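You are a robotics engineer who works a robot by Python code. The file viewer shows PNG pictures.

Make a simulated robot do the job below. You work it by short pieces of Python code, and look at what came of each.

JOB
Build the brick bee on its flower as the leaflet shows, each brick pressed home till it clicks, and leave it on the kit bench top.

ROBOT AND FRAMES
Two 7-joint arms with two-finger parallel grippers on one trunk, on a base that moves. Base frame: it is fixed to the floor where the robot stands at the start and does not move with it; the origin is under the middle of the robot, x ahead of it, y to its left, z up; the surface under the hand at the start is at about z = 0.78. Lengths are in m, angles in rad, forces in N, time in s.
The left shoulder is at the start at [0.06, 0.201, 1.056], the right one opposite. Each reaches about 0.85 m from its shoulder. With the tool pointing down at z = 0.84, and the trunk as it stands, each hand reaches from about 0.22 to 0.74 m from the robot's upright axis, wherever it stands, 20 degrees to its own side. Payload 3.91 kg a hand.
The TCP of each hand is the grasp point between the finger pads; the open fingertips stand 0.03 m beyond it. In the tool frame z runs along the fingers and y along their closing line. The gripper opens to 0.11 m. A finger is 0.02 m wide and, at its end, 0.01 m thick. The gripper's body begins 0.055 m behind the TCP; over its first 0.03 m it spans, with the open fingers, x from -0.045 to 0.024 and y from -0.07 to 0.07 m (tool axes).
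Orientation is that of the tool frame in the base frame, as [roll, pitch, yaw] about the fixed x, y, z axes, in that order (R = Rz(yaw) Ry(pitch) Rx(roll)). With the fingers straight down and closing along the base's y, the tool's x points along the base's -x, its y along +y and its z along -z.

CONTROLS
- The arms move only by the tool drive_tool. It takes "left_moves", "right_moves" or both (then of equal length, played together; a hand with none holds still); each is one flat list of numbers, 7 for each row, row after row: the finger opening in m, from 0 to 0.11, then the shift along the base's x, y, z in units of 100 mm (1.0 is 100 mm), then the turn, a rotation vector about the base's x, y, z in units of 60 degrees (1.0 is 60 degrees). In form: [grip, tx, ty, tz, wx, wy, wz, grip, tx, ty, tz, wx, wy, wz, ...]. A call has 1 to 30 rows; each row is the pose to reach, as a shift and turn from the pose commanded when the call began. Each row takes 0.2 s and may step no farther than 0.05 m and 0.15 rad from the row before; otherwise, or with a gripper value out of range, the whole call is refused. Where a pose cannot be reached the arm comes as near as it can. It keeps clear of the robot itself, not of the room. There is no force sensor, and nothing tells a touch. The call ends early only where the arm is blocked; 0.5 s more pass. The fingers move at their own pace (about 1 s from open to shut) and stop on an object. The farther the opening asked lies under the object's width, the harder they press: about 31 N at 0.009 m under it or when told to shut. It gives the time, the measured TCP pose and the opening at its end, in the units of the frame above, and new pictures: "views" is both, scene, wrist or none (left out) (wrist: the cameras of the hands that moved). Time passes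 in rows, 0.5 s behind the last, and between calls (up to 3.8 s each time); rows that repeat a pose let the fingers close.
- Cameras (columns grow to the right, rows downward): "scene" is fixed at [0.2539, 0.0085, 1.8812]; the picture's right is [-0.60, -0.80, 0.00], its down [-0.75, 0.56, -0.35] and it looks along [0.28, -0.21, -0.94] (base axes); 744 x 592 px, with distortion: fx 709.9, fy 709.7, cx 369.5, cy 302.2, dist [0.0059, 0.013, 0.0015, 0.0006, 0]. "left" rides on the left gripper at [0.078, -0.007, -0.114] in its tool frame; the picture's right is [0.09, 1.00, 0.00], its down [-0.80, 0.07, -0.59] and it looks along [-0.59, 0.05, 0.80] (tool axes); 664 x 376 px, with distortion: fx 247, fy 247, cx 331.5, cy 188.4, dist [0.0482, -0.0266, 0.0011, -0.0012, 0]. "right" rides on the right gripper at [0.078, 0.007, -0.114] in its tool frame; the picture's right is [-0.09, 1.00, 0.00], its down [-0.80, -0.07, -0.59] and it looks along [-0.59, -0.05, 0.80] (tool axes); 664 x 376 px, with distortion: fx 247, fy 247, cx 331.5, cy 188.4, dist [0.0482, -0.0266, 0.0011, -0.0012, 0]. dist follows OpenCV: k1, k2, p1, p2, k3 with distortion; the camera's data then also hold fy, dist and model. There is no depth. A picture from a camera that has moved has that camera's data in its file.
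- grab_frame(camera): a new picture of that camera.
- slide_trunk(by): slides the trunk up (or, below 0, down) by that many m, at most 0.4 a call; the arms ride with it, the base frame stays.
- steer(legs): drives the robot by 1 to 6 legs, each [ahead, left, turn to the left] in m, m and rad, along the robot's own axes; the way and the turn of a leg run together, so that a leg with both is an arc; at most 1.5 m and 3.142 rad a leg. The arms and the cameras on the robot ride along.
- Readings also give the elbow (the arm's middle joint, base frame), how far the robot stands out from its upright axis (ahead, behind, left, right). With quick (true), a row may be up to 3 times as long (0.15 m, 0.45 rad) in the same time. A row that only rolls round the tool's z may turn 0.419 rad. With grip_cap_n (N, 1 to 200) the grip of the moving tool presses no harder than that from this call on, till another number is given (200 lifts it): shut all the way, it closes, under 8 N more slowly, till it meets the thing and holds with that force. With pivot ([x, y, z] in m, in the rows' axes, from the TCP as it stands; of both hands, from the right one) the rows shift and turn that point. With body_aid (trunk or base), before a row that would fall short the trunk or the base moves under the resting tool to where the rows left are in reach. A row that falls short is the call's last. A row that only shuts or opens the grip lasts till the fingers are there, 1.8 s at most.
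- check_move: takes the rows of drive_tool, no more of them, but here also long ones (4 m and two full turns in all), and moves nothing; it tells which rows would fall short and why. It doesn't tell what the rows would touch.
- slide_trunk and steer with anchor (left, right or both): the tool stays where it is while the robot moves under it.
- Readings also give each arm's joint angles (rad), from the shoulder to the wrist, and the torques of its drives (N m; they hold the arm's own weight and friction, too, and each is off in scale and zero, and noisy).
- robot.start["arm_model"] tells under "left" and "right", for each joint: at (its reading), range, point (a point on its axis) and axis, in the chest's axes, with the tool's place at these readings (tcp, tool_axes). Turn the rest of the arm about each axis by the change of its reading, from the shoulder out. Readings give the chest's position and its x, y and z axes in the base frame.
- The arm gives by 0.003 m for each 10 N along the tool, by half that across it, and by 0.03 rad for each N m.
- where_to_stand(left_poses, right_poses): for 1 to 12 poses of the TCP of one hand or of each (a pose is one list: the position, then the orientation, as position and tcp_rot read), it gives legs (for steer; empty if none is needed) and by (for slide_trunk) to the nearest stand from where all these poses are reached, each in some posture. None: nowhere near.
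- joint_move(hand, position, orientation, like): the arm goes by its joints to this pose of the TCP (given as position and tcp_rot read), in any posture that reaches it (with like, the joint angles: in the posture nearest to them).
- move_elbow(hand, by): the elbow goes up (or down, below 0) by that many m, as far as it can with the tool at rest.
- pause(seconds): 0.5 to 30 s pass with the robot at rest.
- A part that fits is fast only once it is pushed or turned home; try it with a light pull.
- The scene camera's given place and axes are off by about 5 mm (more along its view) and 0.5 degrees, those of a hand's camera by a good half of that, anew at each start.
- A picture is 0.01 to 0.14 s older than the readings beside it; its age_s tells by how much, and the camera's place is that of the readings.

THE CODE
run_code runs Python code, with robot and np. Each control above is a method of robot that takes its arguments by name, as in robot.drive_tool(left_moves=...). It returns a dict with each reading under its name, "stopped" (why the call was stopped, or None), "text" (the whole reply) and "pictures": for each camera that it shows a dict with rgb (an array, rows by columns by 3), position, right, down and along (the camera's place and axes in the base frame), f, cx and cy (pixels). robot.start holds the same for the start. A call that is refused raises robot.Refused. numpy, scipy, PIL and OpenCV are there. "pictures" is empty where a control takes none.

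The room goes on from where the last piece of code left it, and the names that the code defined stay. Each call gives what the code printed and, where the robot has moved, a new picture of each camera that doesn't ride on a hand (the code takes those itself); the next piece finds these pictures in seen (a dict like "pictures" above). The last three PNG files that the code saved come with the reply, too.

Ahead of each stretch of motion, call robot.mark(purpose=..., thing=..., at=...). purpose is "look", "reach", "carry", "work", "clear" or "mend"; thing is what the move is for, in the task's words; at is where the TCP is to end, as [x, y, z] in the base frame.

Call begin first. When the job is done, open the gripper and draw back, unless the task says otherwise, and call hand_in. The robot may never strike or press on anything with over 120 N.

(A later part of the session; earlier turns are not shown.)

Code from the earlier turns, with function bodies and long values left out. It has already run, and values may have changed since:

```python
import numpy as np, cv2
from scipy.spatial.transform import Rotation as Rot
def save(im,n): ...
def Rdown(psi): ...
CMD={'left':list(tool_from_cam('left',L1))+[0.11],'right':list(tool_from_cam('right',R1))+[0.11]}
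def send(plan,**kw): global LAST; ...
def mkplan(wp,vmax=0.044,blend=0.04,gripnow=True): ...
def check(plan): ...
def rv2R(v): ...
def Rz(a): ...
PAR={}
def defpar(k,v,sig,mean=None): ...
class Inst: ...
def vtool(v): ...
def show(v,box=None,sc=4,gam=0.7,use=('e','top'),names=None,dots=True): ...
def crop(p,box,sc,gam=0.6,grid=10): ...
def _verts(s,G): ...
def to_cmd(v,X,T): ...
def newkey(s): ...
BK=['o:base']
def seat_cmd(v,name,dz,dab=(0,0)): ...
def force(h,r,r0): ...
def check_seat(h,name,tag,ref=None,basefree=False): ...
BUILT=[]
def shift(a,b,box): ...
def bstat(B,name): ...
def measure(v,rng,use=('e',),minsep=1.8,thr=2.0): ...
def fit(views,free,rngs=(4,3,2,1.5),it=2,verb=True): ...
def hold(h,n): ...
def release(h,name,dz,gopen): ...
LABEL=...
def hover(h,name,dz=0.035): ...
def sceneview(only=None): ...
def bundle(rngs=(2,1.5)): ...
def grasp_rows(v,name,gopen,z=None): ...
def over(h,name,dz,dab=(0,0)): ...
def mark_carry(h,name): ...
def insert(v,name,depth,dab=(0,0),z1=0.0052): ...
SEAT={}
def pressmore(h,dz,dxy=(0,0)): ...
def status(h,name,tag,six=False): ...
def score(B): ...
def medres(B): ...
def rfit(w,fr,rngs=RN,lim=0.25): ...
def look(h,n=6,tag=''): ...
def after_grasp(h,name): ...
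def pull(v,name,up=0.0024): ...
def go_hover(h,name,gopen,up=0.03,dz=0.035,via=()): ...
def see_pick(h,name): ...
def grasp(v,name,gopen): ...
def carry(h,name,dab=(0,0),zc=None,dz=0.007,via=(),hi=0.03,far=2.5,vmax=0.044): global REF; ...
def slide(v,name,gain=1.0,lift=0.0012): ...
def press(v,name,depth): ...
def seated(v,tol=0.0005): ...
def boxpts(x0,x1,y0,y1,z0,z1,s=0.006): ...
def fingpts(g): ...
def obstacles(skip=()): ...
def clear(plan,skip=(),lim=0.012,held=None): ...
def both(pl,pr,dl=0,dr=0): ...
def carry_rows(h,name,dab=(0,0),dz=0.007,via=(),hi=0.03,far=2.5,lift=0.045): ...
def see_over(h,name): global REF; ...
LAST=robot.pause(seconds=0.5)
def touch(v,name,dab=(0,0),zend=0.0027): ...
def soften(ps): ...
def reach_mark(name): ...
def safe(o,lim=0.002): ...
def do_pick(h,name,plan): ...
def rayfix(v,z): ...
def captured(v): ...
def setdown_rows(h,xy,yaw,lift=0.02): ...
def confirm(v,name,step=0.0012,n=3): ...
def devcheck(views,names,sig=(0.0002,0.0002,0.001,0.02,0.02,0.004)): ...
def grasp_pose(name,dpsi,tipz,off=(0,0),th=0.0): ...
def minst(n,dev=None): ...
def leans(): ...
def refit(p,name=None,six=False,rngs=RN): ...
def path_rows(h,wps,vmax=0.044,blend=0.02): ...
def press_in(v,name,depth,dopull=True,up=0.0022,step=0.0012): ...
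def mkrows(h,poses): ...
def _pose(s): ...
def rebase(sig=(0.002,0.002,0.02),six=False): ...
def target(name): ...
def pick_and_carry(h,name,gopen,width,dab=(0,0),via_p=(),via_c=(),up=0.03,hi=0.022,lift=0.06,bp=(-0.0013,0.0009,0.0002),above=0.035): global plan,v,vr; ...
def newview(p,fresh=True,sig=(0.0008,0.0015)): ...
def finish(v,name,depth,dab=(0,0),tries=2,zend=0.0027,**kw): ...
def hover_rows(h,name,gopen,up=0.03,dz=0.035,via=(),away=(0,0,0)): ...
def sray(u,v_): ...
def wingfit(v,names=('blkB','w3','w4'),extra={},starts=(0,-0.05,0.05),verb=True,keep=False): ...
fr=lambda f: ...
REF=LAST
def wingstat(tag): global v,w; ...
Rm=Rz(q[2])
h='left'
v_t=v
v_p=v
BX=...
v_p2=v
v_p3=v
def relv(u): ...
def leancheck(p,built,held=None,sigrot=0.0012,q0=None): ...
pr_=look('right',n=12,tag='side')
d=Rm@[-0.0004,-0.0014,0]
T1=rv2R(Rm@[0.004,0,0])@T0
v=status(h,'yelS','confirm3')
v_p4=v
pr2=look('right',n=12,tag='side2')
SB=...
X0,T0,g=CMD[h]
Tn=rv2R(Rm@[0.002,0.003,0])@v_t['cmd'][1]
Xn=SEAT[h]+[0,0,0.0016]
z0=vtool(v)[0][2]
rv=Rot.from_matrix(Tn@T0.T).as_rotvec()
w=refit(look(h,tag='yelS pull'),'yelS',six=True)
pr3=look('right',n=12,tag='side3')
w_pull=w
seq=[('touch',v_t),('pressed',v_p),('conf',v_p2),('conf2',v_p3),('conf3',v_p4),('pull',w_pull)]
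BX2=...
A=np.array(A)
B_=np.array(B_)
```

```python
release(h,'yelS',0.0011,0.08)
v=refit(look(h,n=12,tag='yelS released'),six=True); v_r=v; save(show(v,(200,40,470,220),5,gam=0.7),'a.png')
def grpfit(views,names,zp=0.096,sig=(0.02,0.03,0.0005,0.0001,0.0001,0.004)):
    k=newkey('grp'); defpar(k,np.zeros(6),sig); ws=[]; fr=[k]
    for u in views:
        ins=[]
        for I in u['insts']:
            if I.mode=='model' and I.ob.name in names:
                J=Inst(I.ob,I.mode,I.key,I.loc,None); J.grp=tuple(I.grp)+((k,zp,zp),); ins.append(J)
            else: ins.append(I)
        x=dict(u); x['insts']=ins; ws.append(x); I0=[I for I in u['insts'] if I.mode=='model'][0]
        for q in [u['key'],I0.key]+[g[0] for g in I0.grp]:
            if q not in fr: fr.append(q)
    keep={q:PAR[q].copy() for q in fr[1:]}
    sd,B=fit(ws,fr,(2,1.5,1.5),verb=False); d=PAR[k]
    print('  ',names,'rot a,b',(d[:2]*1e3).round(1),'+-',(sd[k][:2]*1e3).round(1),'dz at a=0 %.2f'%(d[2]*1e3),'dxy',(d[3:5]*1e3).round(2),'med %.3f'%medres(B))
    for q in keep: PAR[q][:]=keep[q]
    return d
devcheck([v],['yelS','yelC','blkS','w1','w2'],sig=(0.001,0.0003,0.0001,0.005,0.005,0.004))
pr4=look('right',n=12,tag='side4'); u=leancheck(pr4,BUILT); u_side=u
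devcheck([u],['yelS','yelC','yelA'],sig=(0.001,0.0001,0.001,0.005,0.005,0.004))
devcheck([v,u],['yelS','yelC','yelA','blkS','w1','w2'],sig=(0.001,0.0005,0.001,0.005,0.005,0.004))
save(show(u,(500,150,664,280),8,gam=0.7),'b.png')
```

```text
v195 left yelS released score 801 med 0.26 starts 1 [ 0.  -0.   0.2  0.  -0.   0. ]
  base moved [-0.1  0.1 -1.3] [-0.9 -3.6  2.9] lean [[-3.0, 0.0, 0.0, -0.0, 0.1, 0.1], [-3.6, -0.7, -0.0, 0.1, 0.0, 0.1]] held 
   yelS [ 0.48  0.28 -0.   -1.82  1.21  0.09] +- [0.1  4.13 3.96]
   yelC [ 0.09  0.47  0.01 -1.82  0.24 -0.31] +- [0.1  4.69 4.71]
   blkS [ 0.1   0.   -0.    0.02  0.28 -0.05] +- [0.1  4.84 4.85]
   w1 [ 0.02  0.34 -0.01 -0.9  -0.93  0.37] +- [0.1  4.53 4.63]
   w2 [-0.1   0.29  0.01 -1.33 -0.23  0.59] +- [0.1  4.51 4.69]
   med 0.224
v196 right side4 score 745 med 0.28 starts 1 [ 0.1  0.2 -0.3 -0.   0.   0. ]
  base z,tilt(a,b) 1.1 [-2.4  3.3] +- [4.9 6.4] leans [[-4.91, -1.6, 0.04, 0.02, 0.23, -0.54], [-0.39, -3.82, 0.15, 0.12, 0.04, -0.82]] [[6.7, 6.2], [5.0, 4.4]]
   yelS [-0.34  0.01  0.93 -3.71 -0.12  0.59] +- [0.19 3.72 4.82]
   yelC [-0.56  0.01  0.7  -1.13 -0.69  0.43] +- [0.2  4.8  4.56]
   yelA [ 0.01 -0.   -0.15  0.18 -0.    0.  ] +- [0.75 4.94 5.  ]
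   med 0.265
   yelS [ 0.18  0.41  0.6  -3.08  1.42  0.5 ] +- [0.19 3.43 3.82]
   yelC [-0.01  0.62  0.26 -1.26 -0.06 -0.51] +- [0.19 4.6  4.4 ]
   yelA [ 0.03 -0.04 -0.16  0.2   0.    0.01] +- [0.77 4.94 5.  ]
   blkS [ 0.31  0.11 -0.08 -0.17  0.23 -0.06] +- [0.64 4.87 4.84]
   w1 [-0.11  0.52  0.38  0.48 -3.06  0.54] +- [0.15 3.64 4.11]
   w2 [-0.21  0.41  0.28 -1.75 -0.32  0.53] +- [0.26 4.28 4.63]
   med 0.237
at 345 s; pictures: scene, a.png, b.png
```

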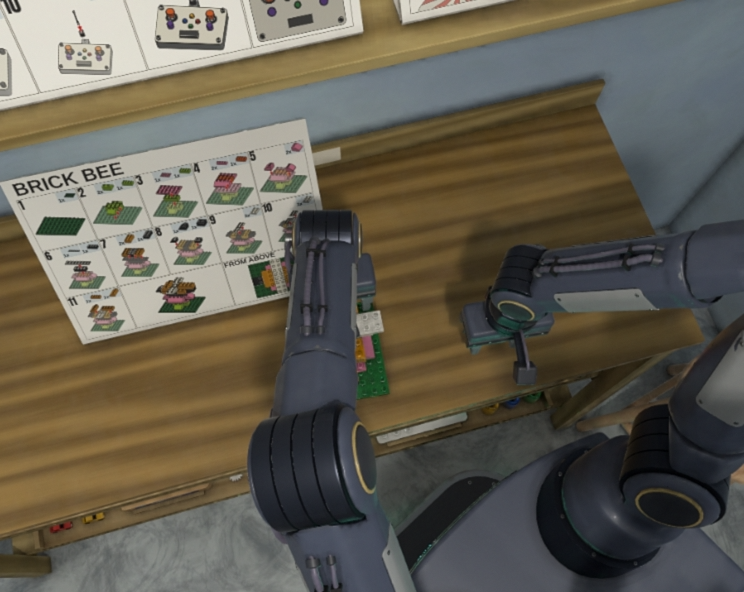

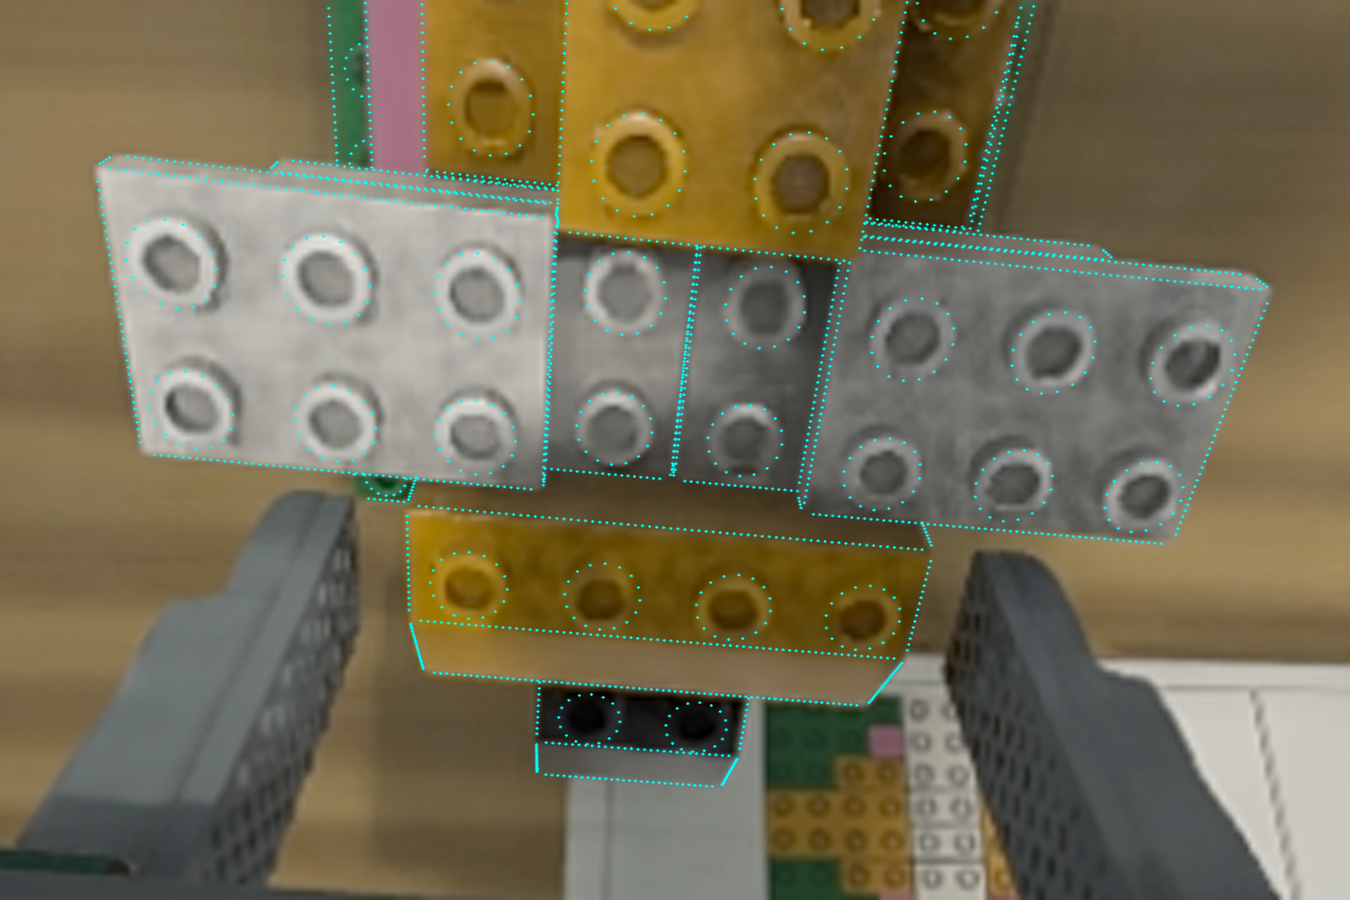

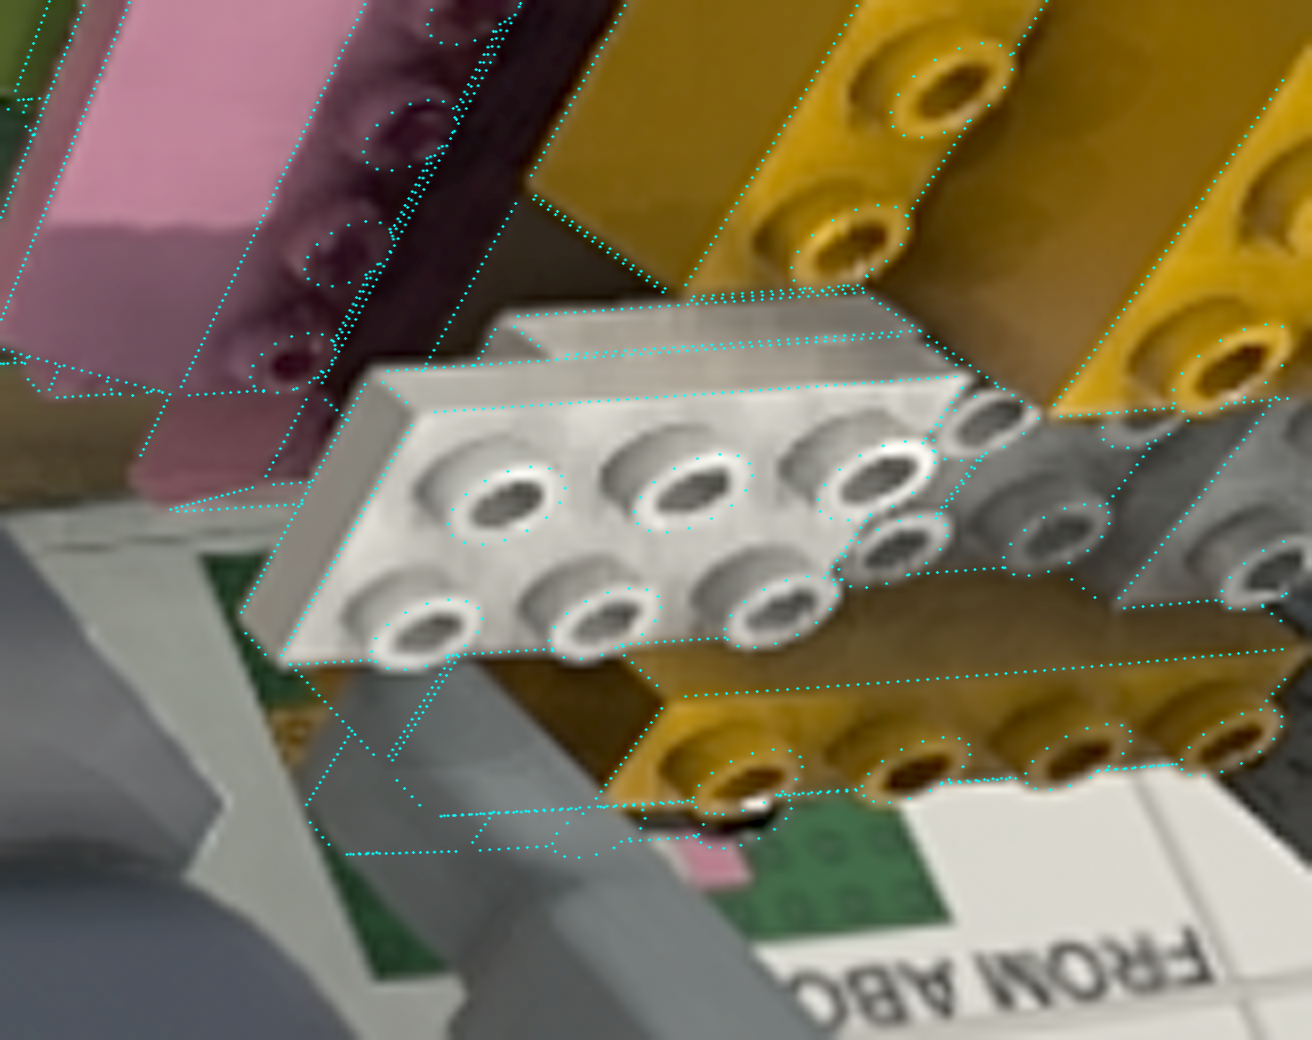

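```python
rebase(); q=PAR[BK[0]]; Rm=Rz(q[2]); M0=np.array([q[0],q[1],0])
Rs,Xsl=[I for I in v_r['insts'] if I.ob.name=='yelS'][0].pose()
top=Xsl+Rs@[0,-0.008,0.0192+0.004]; Xp=top+[0,0,0.0317]; print(Rm.T@(top-M0))
Xs,Tc=to_cmd(v_r,Xp,Rdown(q[2])); X0,T0,g=CMD[h]; print((Rm.T@(Xs-X0)*1e3).round(1))
A_=np.r_[X0[:2],Xs[2]+0.007]; cp=Rm@[-0.0018,0,0]
rows=[(X0+[0,0,0.013],T0,0.08),(A_,Tc,0.08),(A_+0.25*(Xs+[0,0,0.007]-A_),Tc,0.08)]+[(A_+f*(Xs+[0,0,0.007]-A_)-[0,0,dz],Tc,0.04) for f,dz in((0.5,0),(0.75,0),(0.95,0.001),(1,0.0025),(1,0.005))]
plan={h:rows}; o=clear(plan,lim=0.01); c=check(plan)
robot.mark(purpose='work',thing='press home '+LABEL['yelS']+' from above',at=Xp.round(3).tolist())
SEAT[h]=Xs.copy(); REF=LAST
send({h:rows+[(Xs+cp*f+[0,0,z],Tc,0.04) for f,z in((0,-0.0005),(0.2,-0.0035),(0.5,-0.007),(0.8,-0.0105),(1,-0.0135))]})
v=refit(look(h,n=12,tag='yelS top press'),six=True); v_tp=v; print('F model',(Rm.T@force(h,LAST,REF)[0]).round(1),LAST['left_gripper_width'],'tool',(Rm.T@(vtool(v)[0]-Xp)*1e3).round(1))
devcheck([v],['yelS','yelC','blkS','w1','w2'],sig=(0.001,0.0003,0.0001,0.005,0.005,0.004)); save(show(v,(200,20,470,220),5,gam=0.7),'a.png')
pr5=look('right',n=12,tag='side5')
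for nm,box in SB: print(' side',nm,shift(pr4,pr5,box))
```

```text
[0.02419768 0.00133871 0.91588889]
[-6.6 -0.1 16.8]
  near: {'l:fing-blkB': '8.7@1/8', 'l:fing-yelA': '8.6@1/8', 'l:fing-w4': '6.1@1/8', 'l:fing-w3': '6.7@1/8', 'l:fing-w2': '6.1@1/8', 'l:fing-w1': '6.7@1/8', 'l:fing-yelS': '3.3@8/8'}
  hands gap 0.113
every row is in reach
v197 left yelS top press score 860 med 0.24 starts 1 [ 0.2  0.1 -0.   0.  -0.1 -0. ]
  base moved [-0.9 -0.2  1.9] [ 0.  -2.3  4.2] lean [[-2.7, 0.5, -0.0, -0.0, 0.1, 0.9], [-3.8, 0.3, -0.0, 0.0, 0.0, -0.8]] held 
F model [-2.5  0.5 28.9] 0.0409 tool [-0.9 -0.9  0.7]
   yelS [ 0.16  0.09 -0.   -0.6   0.3  -0.07] +- [0.1  4.68 4.42]
   yelC [ 0.1   0.44  0.01 -1.99 -0.26  0.03] +- [0.1  4.68 4.71]
   blkS [-0.05 -0.01 -0.   -0.22  0.61 -0.17] +- [0.1  4.85 4.82]
   w1 [ 0.02  0.25 -0.   -1.1  -1.22  0.59] +- [0.1  4.63 4.69]
   w2 [-0.13  0.3   0.01 -1.38 -0.02  0.55] +- [0.1  4.65 4.77]
   med 0.227
 side base (array([0.06, 0.54], dtype=float32), 0.91)
 side leaf (array([0.04, 0.42], dtype=float32), 0.94)
 side petal (array([-0.05,  0.6 ], dtype=float32), 0.93)
 side p2 (array([0.11, 0.63], dtype=float32), 0.96)
 side yelB (array([-0.22,  1.15], dtype=float32), 0.93)
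 side w1 (array([-0.5 ,  0.99], dtype=float32), 0.95)
 side yelS (array([-0.17,  0.2 ], dtype=float32), 0.64)
at 348 s; pictures: scene, a.png
```

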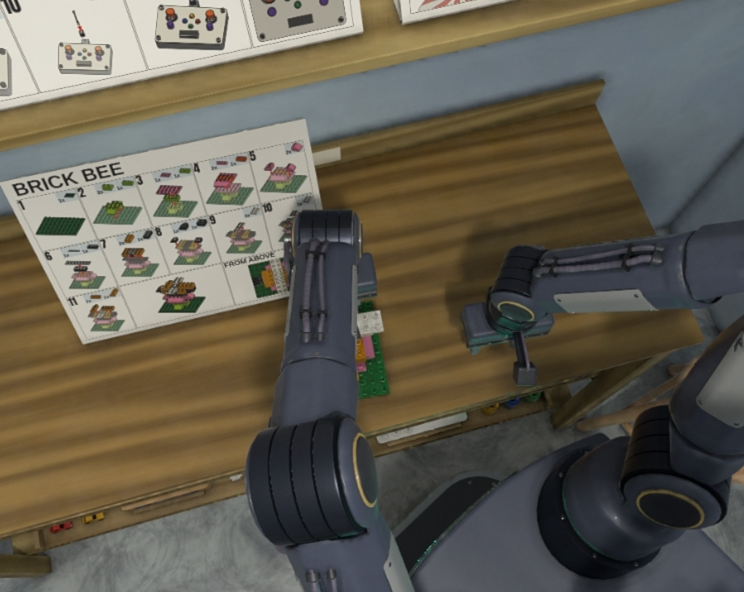

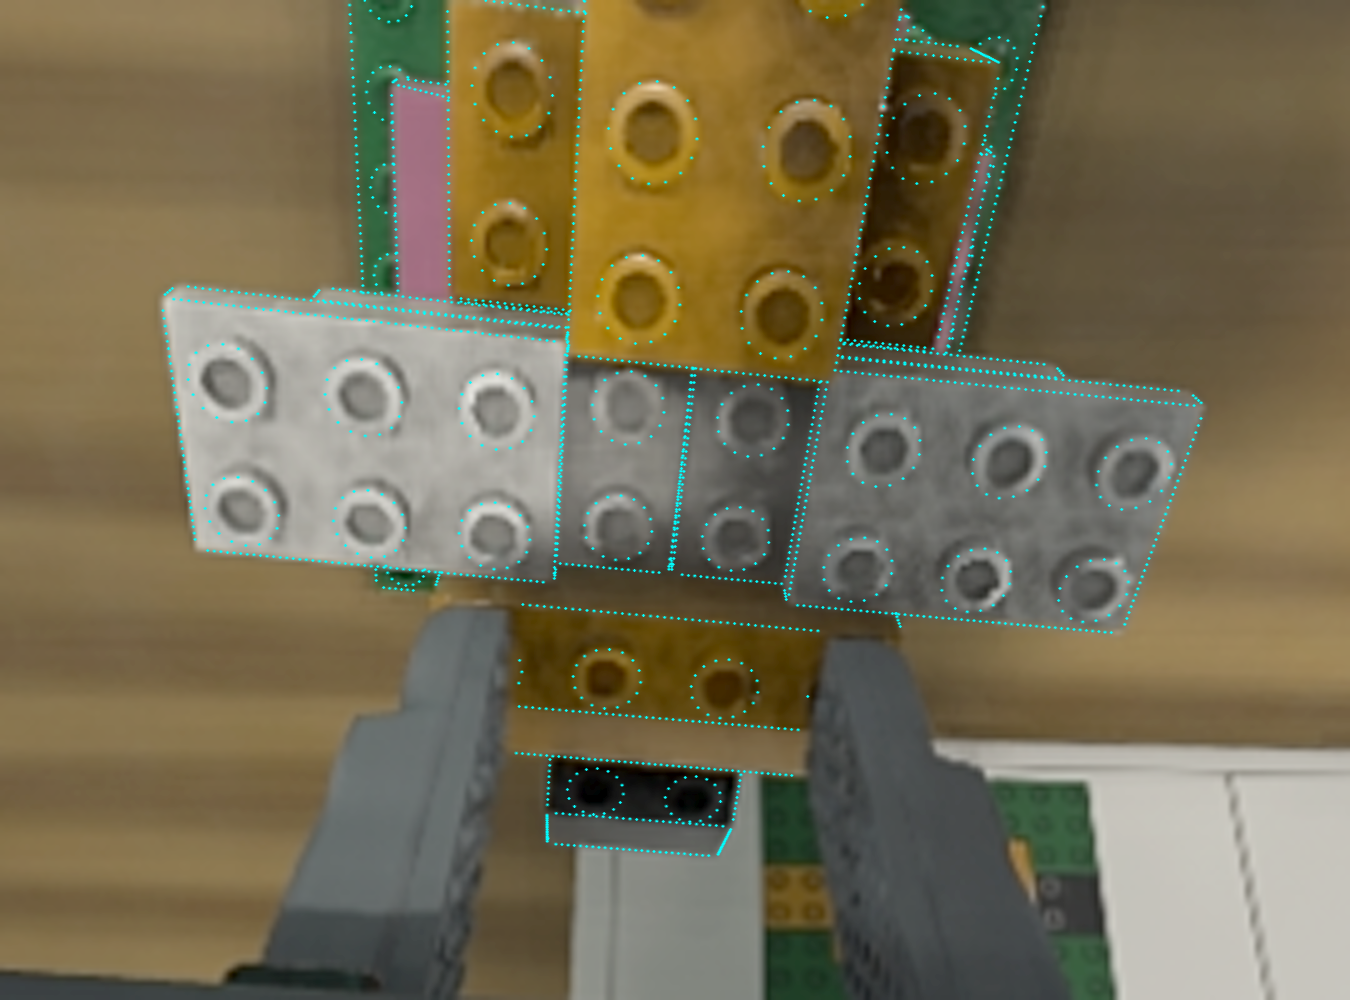

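```python
X0,T0,g=CMD[h]; LR=M0+Rm@[-0.04,0.215,0]+[0,0,0.935]
robot.mark(purpose='clear',thing='draw back from the finished bee',at=LR.round(3).tolist())
send({h:[(X0+(Xs-X0)*0.4,T0,g),(X0+(Xs-X0)*0.8,T0,g),(Xs+[0,0,0.003],T0,g),(Xs+[0,0,0.014],T0,0.06)]})
v=refit(look(h,n=12,tag='final top'),six=True); v_f=v
devcheck([v],['yelS','yelC','blkS','w1','w2'],sig=(0.001,0.0003,0.0001,0.005,0.005,0.004)); save(show(v,(200,0,470,220),5,gam=0.7,dots=False),'a.png')
pr6=look('right',n=12,tag='side6'); u=leancheck(pr6,BUILT); u_side=u
devcheck([v,u],['yelS','yelC','yelB','blkS','w1','w2','w3','w4'],sig=(0.0005,0.0005,0.001,0.01,0.01,0.004)); save(show(u,(440,60,664,280),5.5,gam=0.65,dots=False),'b.png')
```

```text
v198 left final top score 909 med 0.24 starts 1 [ 0.   0.3 -0.1  0.1 -0.  -0. ]
  base moved [-0.1 -1.3 -1.7] [ 0.3 -4.5  2.9] lean [[-2.6, 0.2, 0.0, -0.0, 0.2, 0.4], [-3.4, 0.2, 0.0, 0.0, -0.0, -0.5]] held 
   yelS [ 0.07  0.14  0.   -0.74 -0.09  0.1 ] +- [0.1  4.43 4.32]
   yelC [-0.    0.4   0.01 -1.81 -0.26  0.09] +- [0.1  4.71 4.77]
   blkS [ 0.03 -0.02 -0.   -0.16  0.53 -0.25] +- [0.1  4.87 4.84]
   w1 [-0.    0.16 -0.01 -0.89 -1.39  0.01] +- [0.1  4.69 4.76]
   w2 [-0.14  0.33  0.01 -0.71 -0.12  0.09] +- [0.1  4.71 4.81]
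   med 0.229
v199 right side6 score 758 med 0.28 starts 4 [-0.2 -0.2 -0.4 -0.1  0.1  0. ]
  base z,tilt(a,b) 1.46 [-2.6  3.3] +- [5.  6.3] leans [[-4.7, -1.6, 0.02, -0.01, 0.23, -0.07], [0.88, -0.09, 0.08, 0.02, 0.04, 0.24]] [[6.7, 6.2], [5.0, 4.4]]
   yelS [-0.13  0.1   0.52 -2.19 -2.05  0.5 ] +- [0.24 4.65 5.66]
   yelC [-0.1   0.34  0.31 -2.42 -1.94  0.02] +- [0.26 7.79 6.71]
   yelB [-0.02  0.21  0.1  -6.52  0.2   0.19] +- [0.29 7.27 6.14]
   blkS [-0.03 -0.01  0.24 -0.67  1.21 -0.22] +- [0.4  8.93 8.56]
   w1 [-0.13  0.16  0.44  1.17 -7.76  0.21] +- [0.2  4.99 6.12]
   w2 [-0.25  0.3   0.34 -1.11 -1.84  0.16] +- [0.32 7.45 8.22]
   w3 [-0.13  0.22  0.37  3.1  -3.53  0.97] +- [0.29 8.12 8.87]
   w4 [-0.21  0.26  0.39 -2.56 -0.73  0.13] +- [0.36 9.36 9.28]
   med 0.237
at 350 s; pictures: scene, a.png, b.png
```

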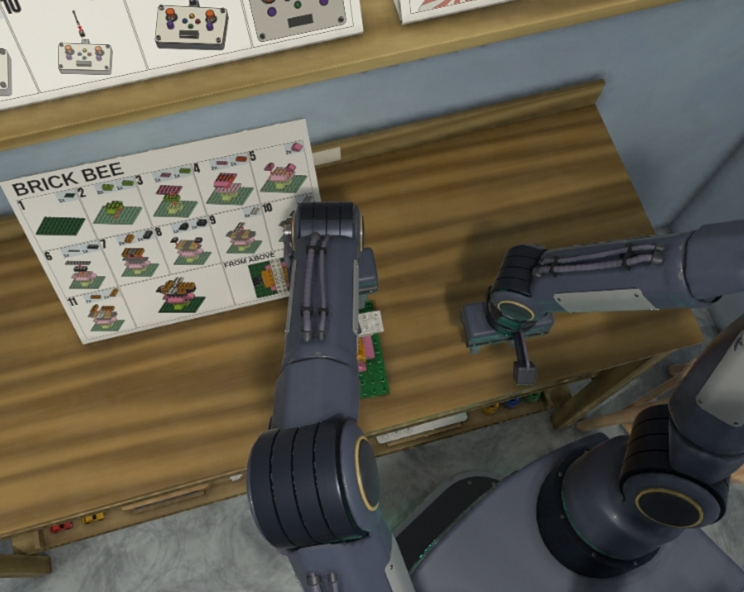

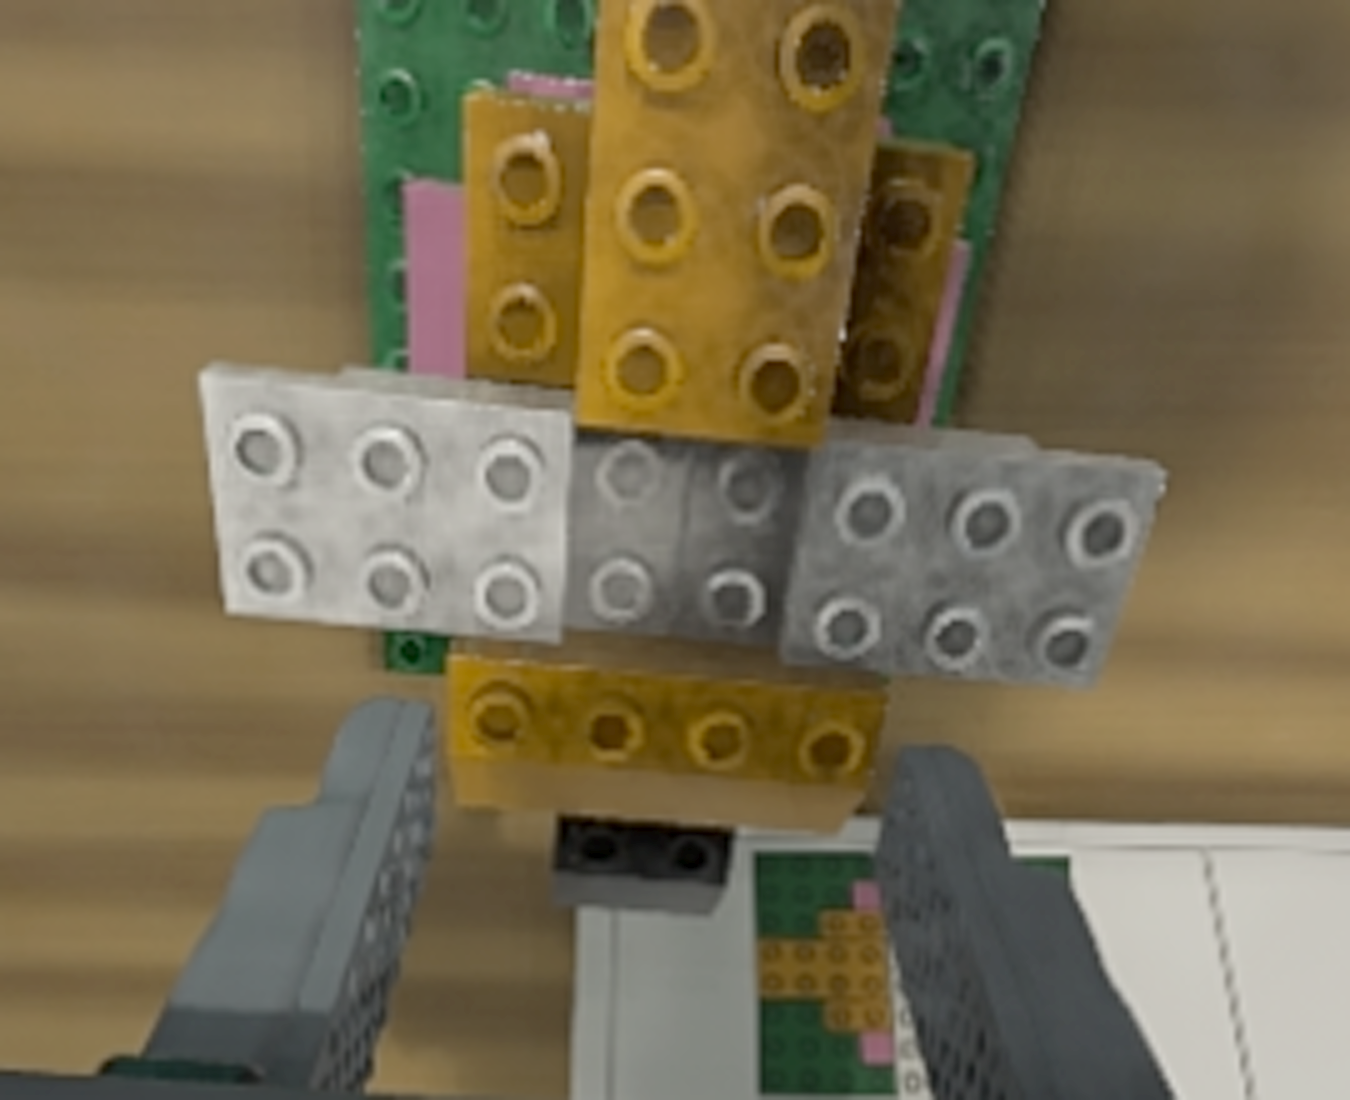

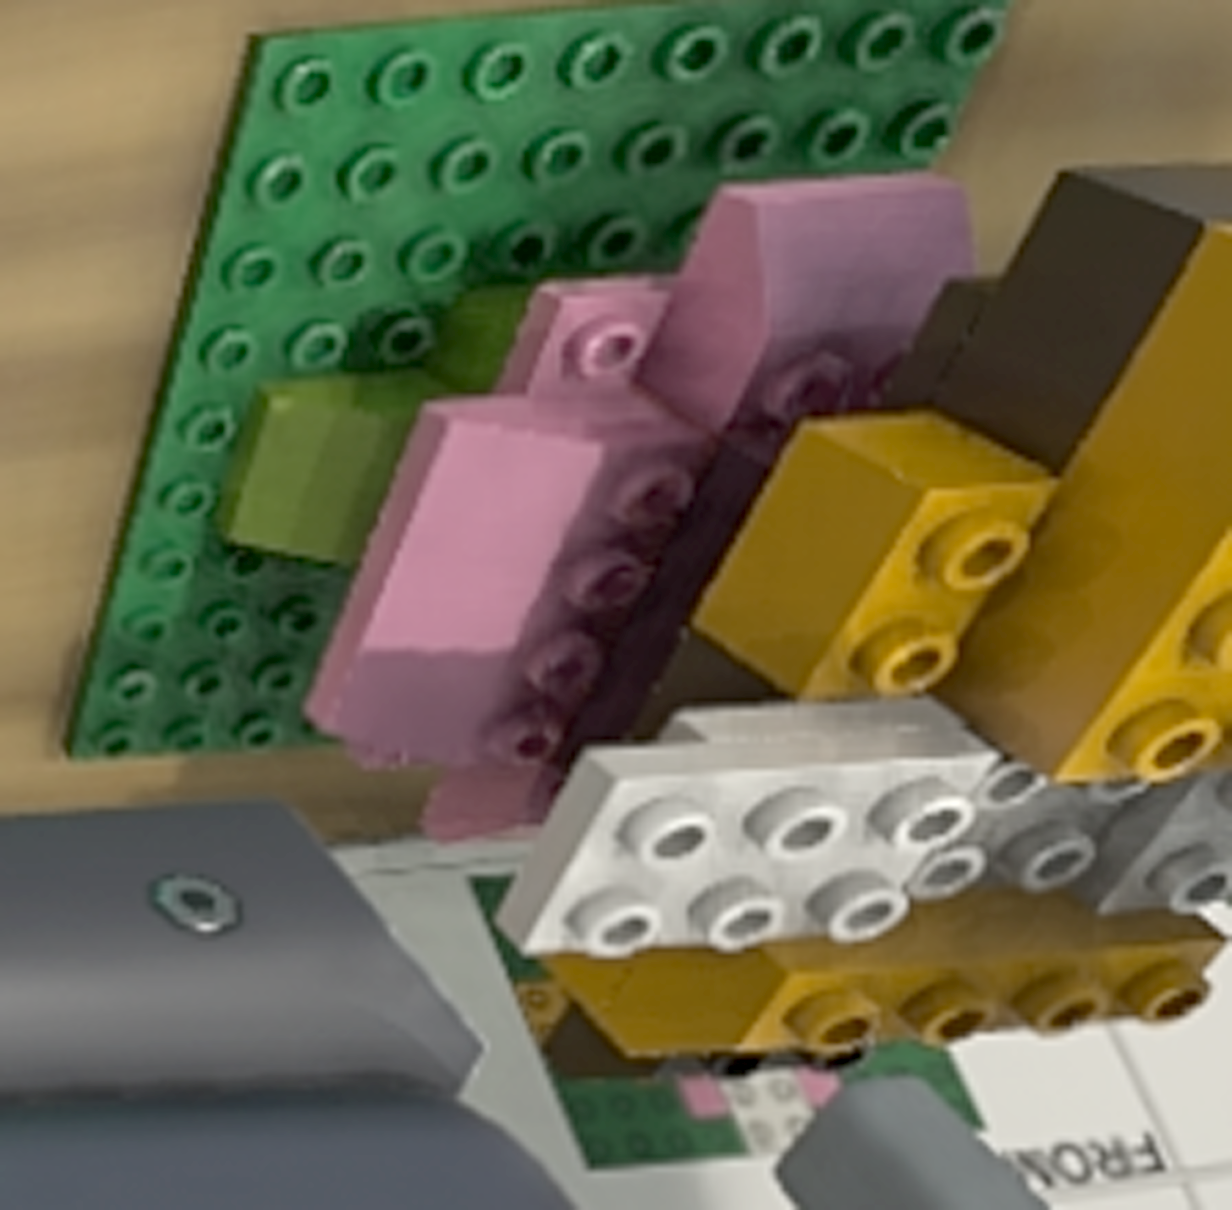

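```python
X0,T0,g=CMD[h]
plan={h:mkplan({h:[(M0+Rm@[0.015,0.04,0]+[0,0,0.978],T0,0.06),(M0+Rm@[-0.015,0.14,0]+[0,0,0.968],T0,0.06),(LR,T0,0.06)]},blend=0.02)[h]}
o=clear(plan,lim=0.03); c=check(plan); assert safe(o,0.008) and 'every row' in c['text']
send(plan); print(LAST['left_gripper_width'],LAST['right_gripper_width'],LAST['stopped'])
pl_=look('left',n=12,tag='side left'); u2=leancheck(pl_,BUILT); save(show(u2,(0,60,230,290),5,gam=0.65,dots=False),'a.png')
devcheck([v_f,u_side,u2],['yelS','yelC','yelA','yelB','blkB','blkS','blk22','w1','w2','w3','w4','p4L','p4R','p2L','p2R','ls1','ls2'],sig=(0.0004,0.0004,0.0008,0.01,0.01,0.004))
s=look('scene'); save(crop(s,(10,110,420,420),3.2),'b.png')
```

```text
near: {'l:fing-w4': '29.0@1/9', 'l:fing-w3': '28.9@1/9', 'l:fing-w2': '23.4@1/9', 'l:fing-w1': '22.5@1/9', 'l:fing-yelS': '16.1@1/9', 'l:fing-yelC': '24.8@2/9'}
  hands gap 0.121
every row is in reach
0.0597 0.0465 None
v200 left side left score 749 med 0.26 starts 1 [-0.4 -0.2  0.1 -0.1  0.1 -0.1]
  base z,tilt(a,b) -0.23 [1.9 4.7] +- [6.4 4.5] leans [[-5.66, -1.94, 0.02, -0.01, 0.36, 1.18], [-6.81, -5.22, 0.1, 0.11, -0.03, 1.0]] [[6.7, 6.1], [5.0, 4.4]]
   yelS [ 0.11  0.04  0.15 -1.27 -5.38  0.16] +- [0.19 3.91 4.69]
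   yelC [ 0.04  0.23  0.05  0.12 -2.25 -0.05] +- [0.22 6.35 5.95]
   yelA [-0.06  0.01  0.1  -0.01 -0.62 -0.09] +- [0.72 9.61 9.82]
   yelB [ 0.1   0.13 -0.07 -2.45 -0.64  0.97] +- [0.19 4.4  5.72]
   blkB [-0.03 -0.1   0.21  1.69  0.82  0.36] +- [0.42 8.78 9.11]
   blkS [-0.03 -0.08  0.04  0.73  1.56 -0.45] +- [0.29 8.36 8.27]
   blk22 [ 0.15  0.14  0.01 -1.39 -0.91  0.08] +- [0.27 8.83 8.91]
   w1 [ 0.04  0.04  0.06  1.42 -7.07  0.32] +- [0.21 4.82 6.01]
   w2 [-0.12  0.19  0.03 -2.95 -4.65  0.64] +- [0.21 4.92 6.12]
   w3 [ 0.01  0.11  0.1   3.15 -3.62  0.86] +- [0.24 7.9  8.2 ]
   w4 [-0.08  0.14  0.07 -4.28 -1.86  0.29] +- [0.25 8.26 8.57]
   p4L [-0.13 -0.06  0.19 -2.6  -0.18 -0.31] +- [0.31 9.29 7.2 ]
   p4R [-0.03  0.04 -0.09  1.51  0.87  0.48] +- [0.31 9.2  6.88]
   p2L [ 0.04  0.1  -0.29 -2.24 -0.13 -0.37] +- [0.37 8.87 9.63]
   p2R [ 0.07  0.1  -0.06  0.41 -0.5  -0.06] +- [0.22 7.95 8.79]
   ls1 [ 0.1   0.08 -0.01 -0.42 -0.52 -0.2 ] +- [0.55 9.71 9.64]
   ls2 [-0.1  -0.02 -0.25  0.08 -0.97  0.  ] +- [0.52 9.68 9.68]
   med 0.243
at 352 s; pictures: scene, a.png, b.png
```

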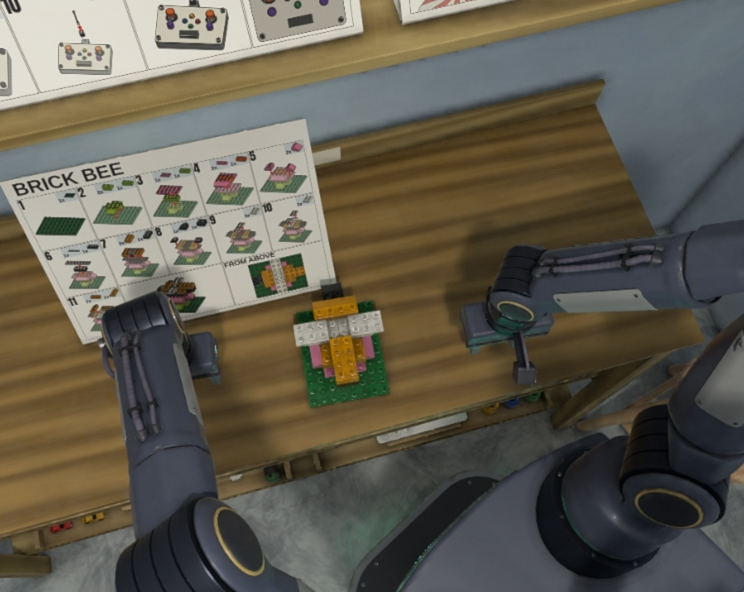

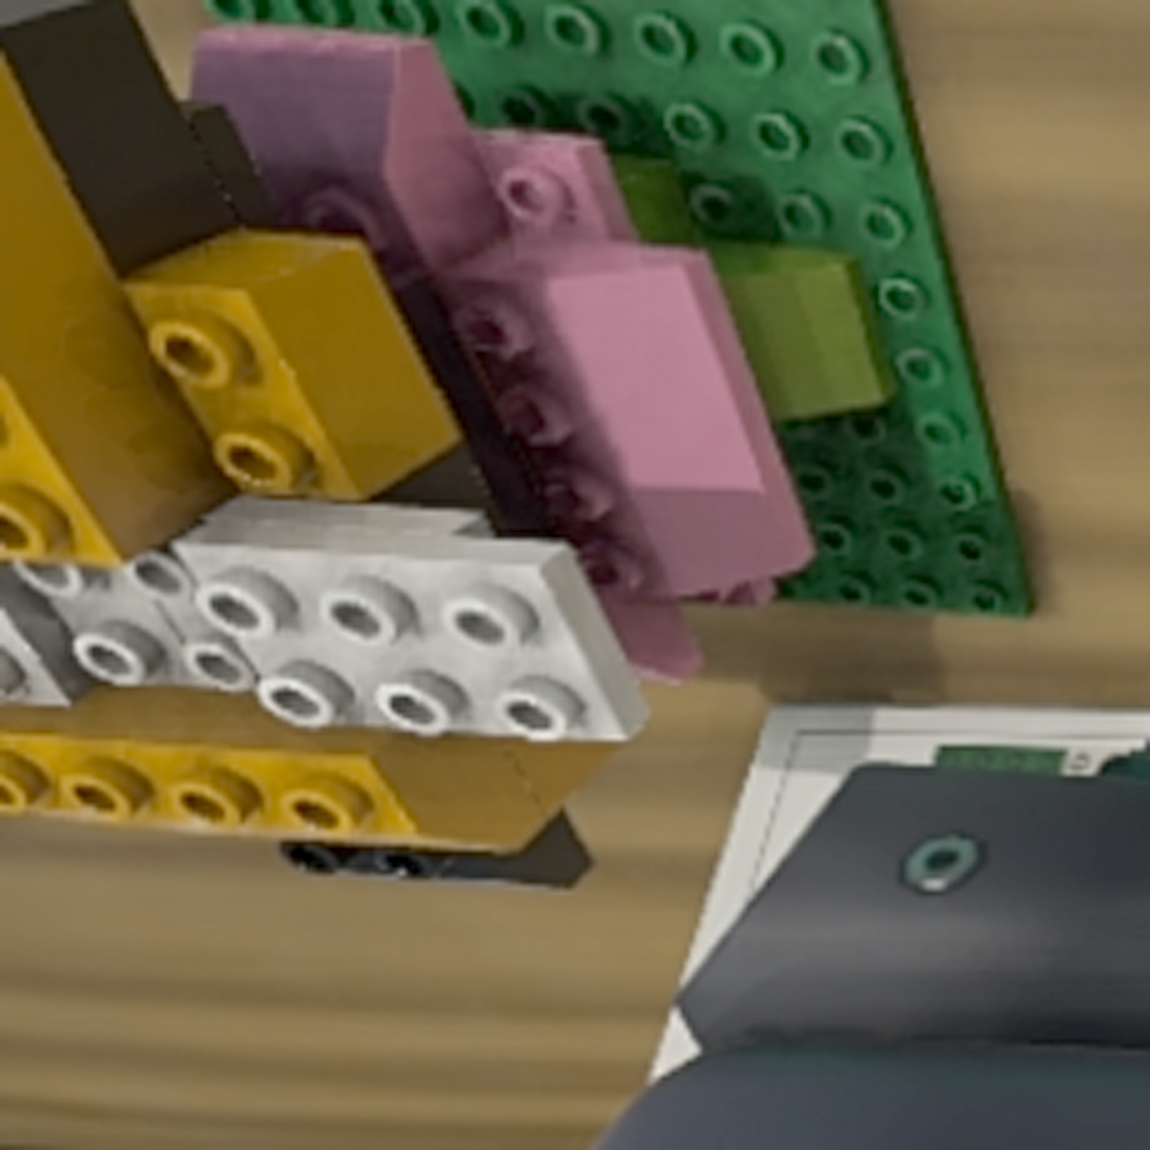

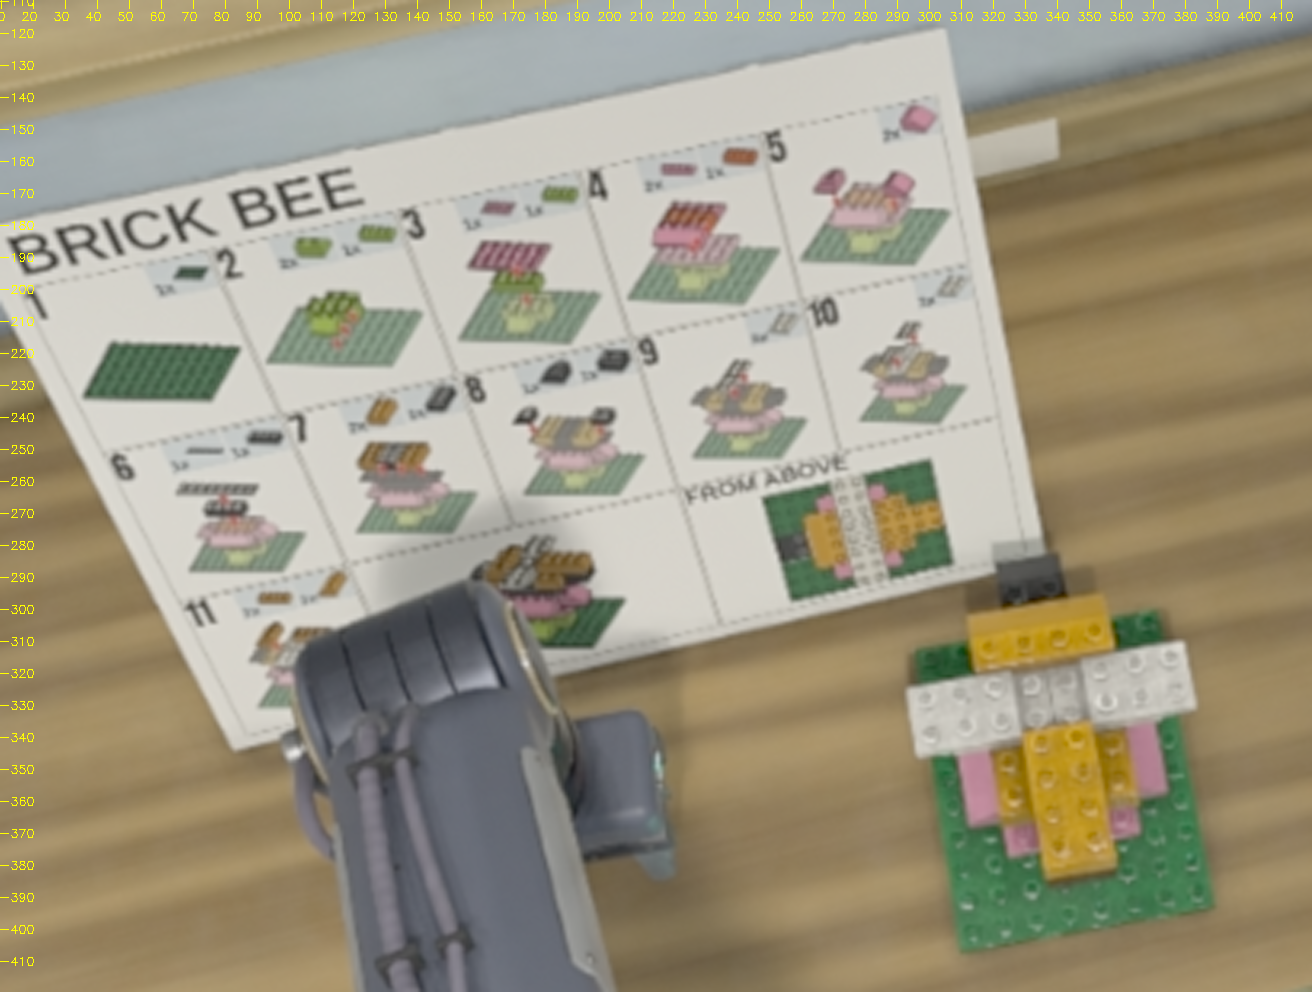

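Request:
hand_in()

```text
Handed in.
```

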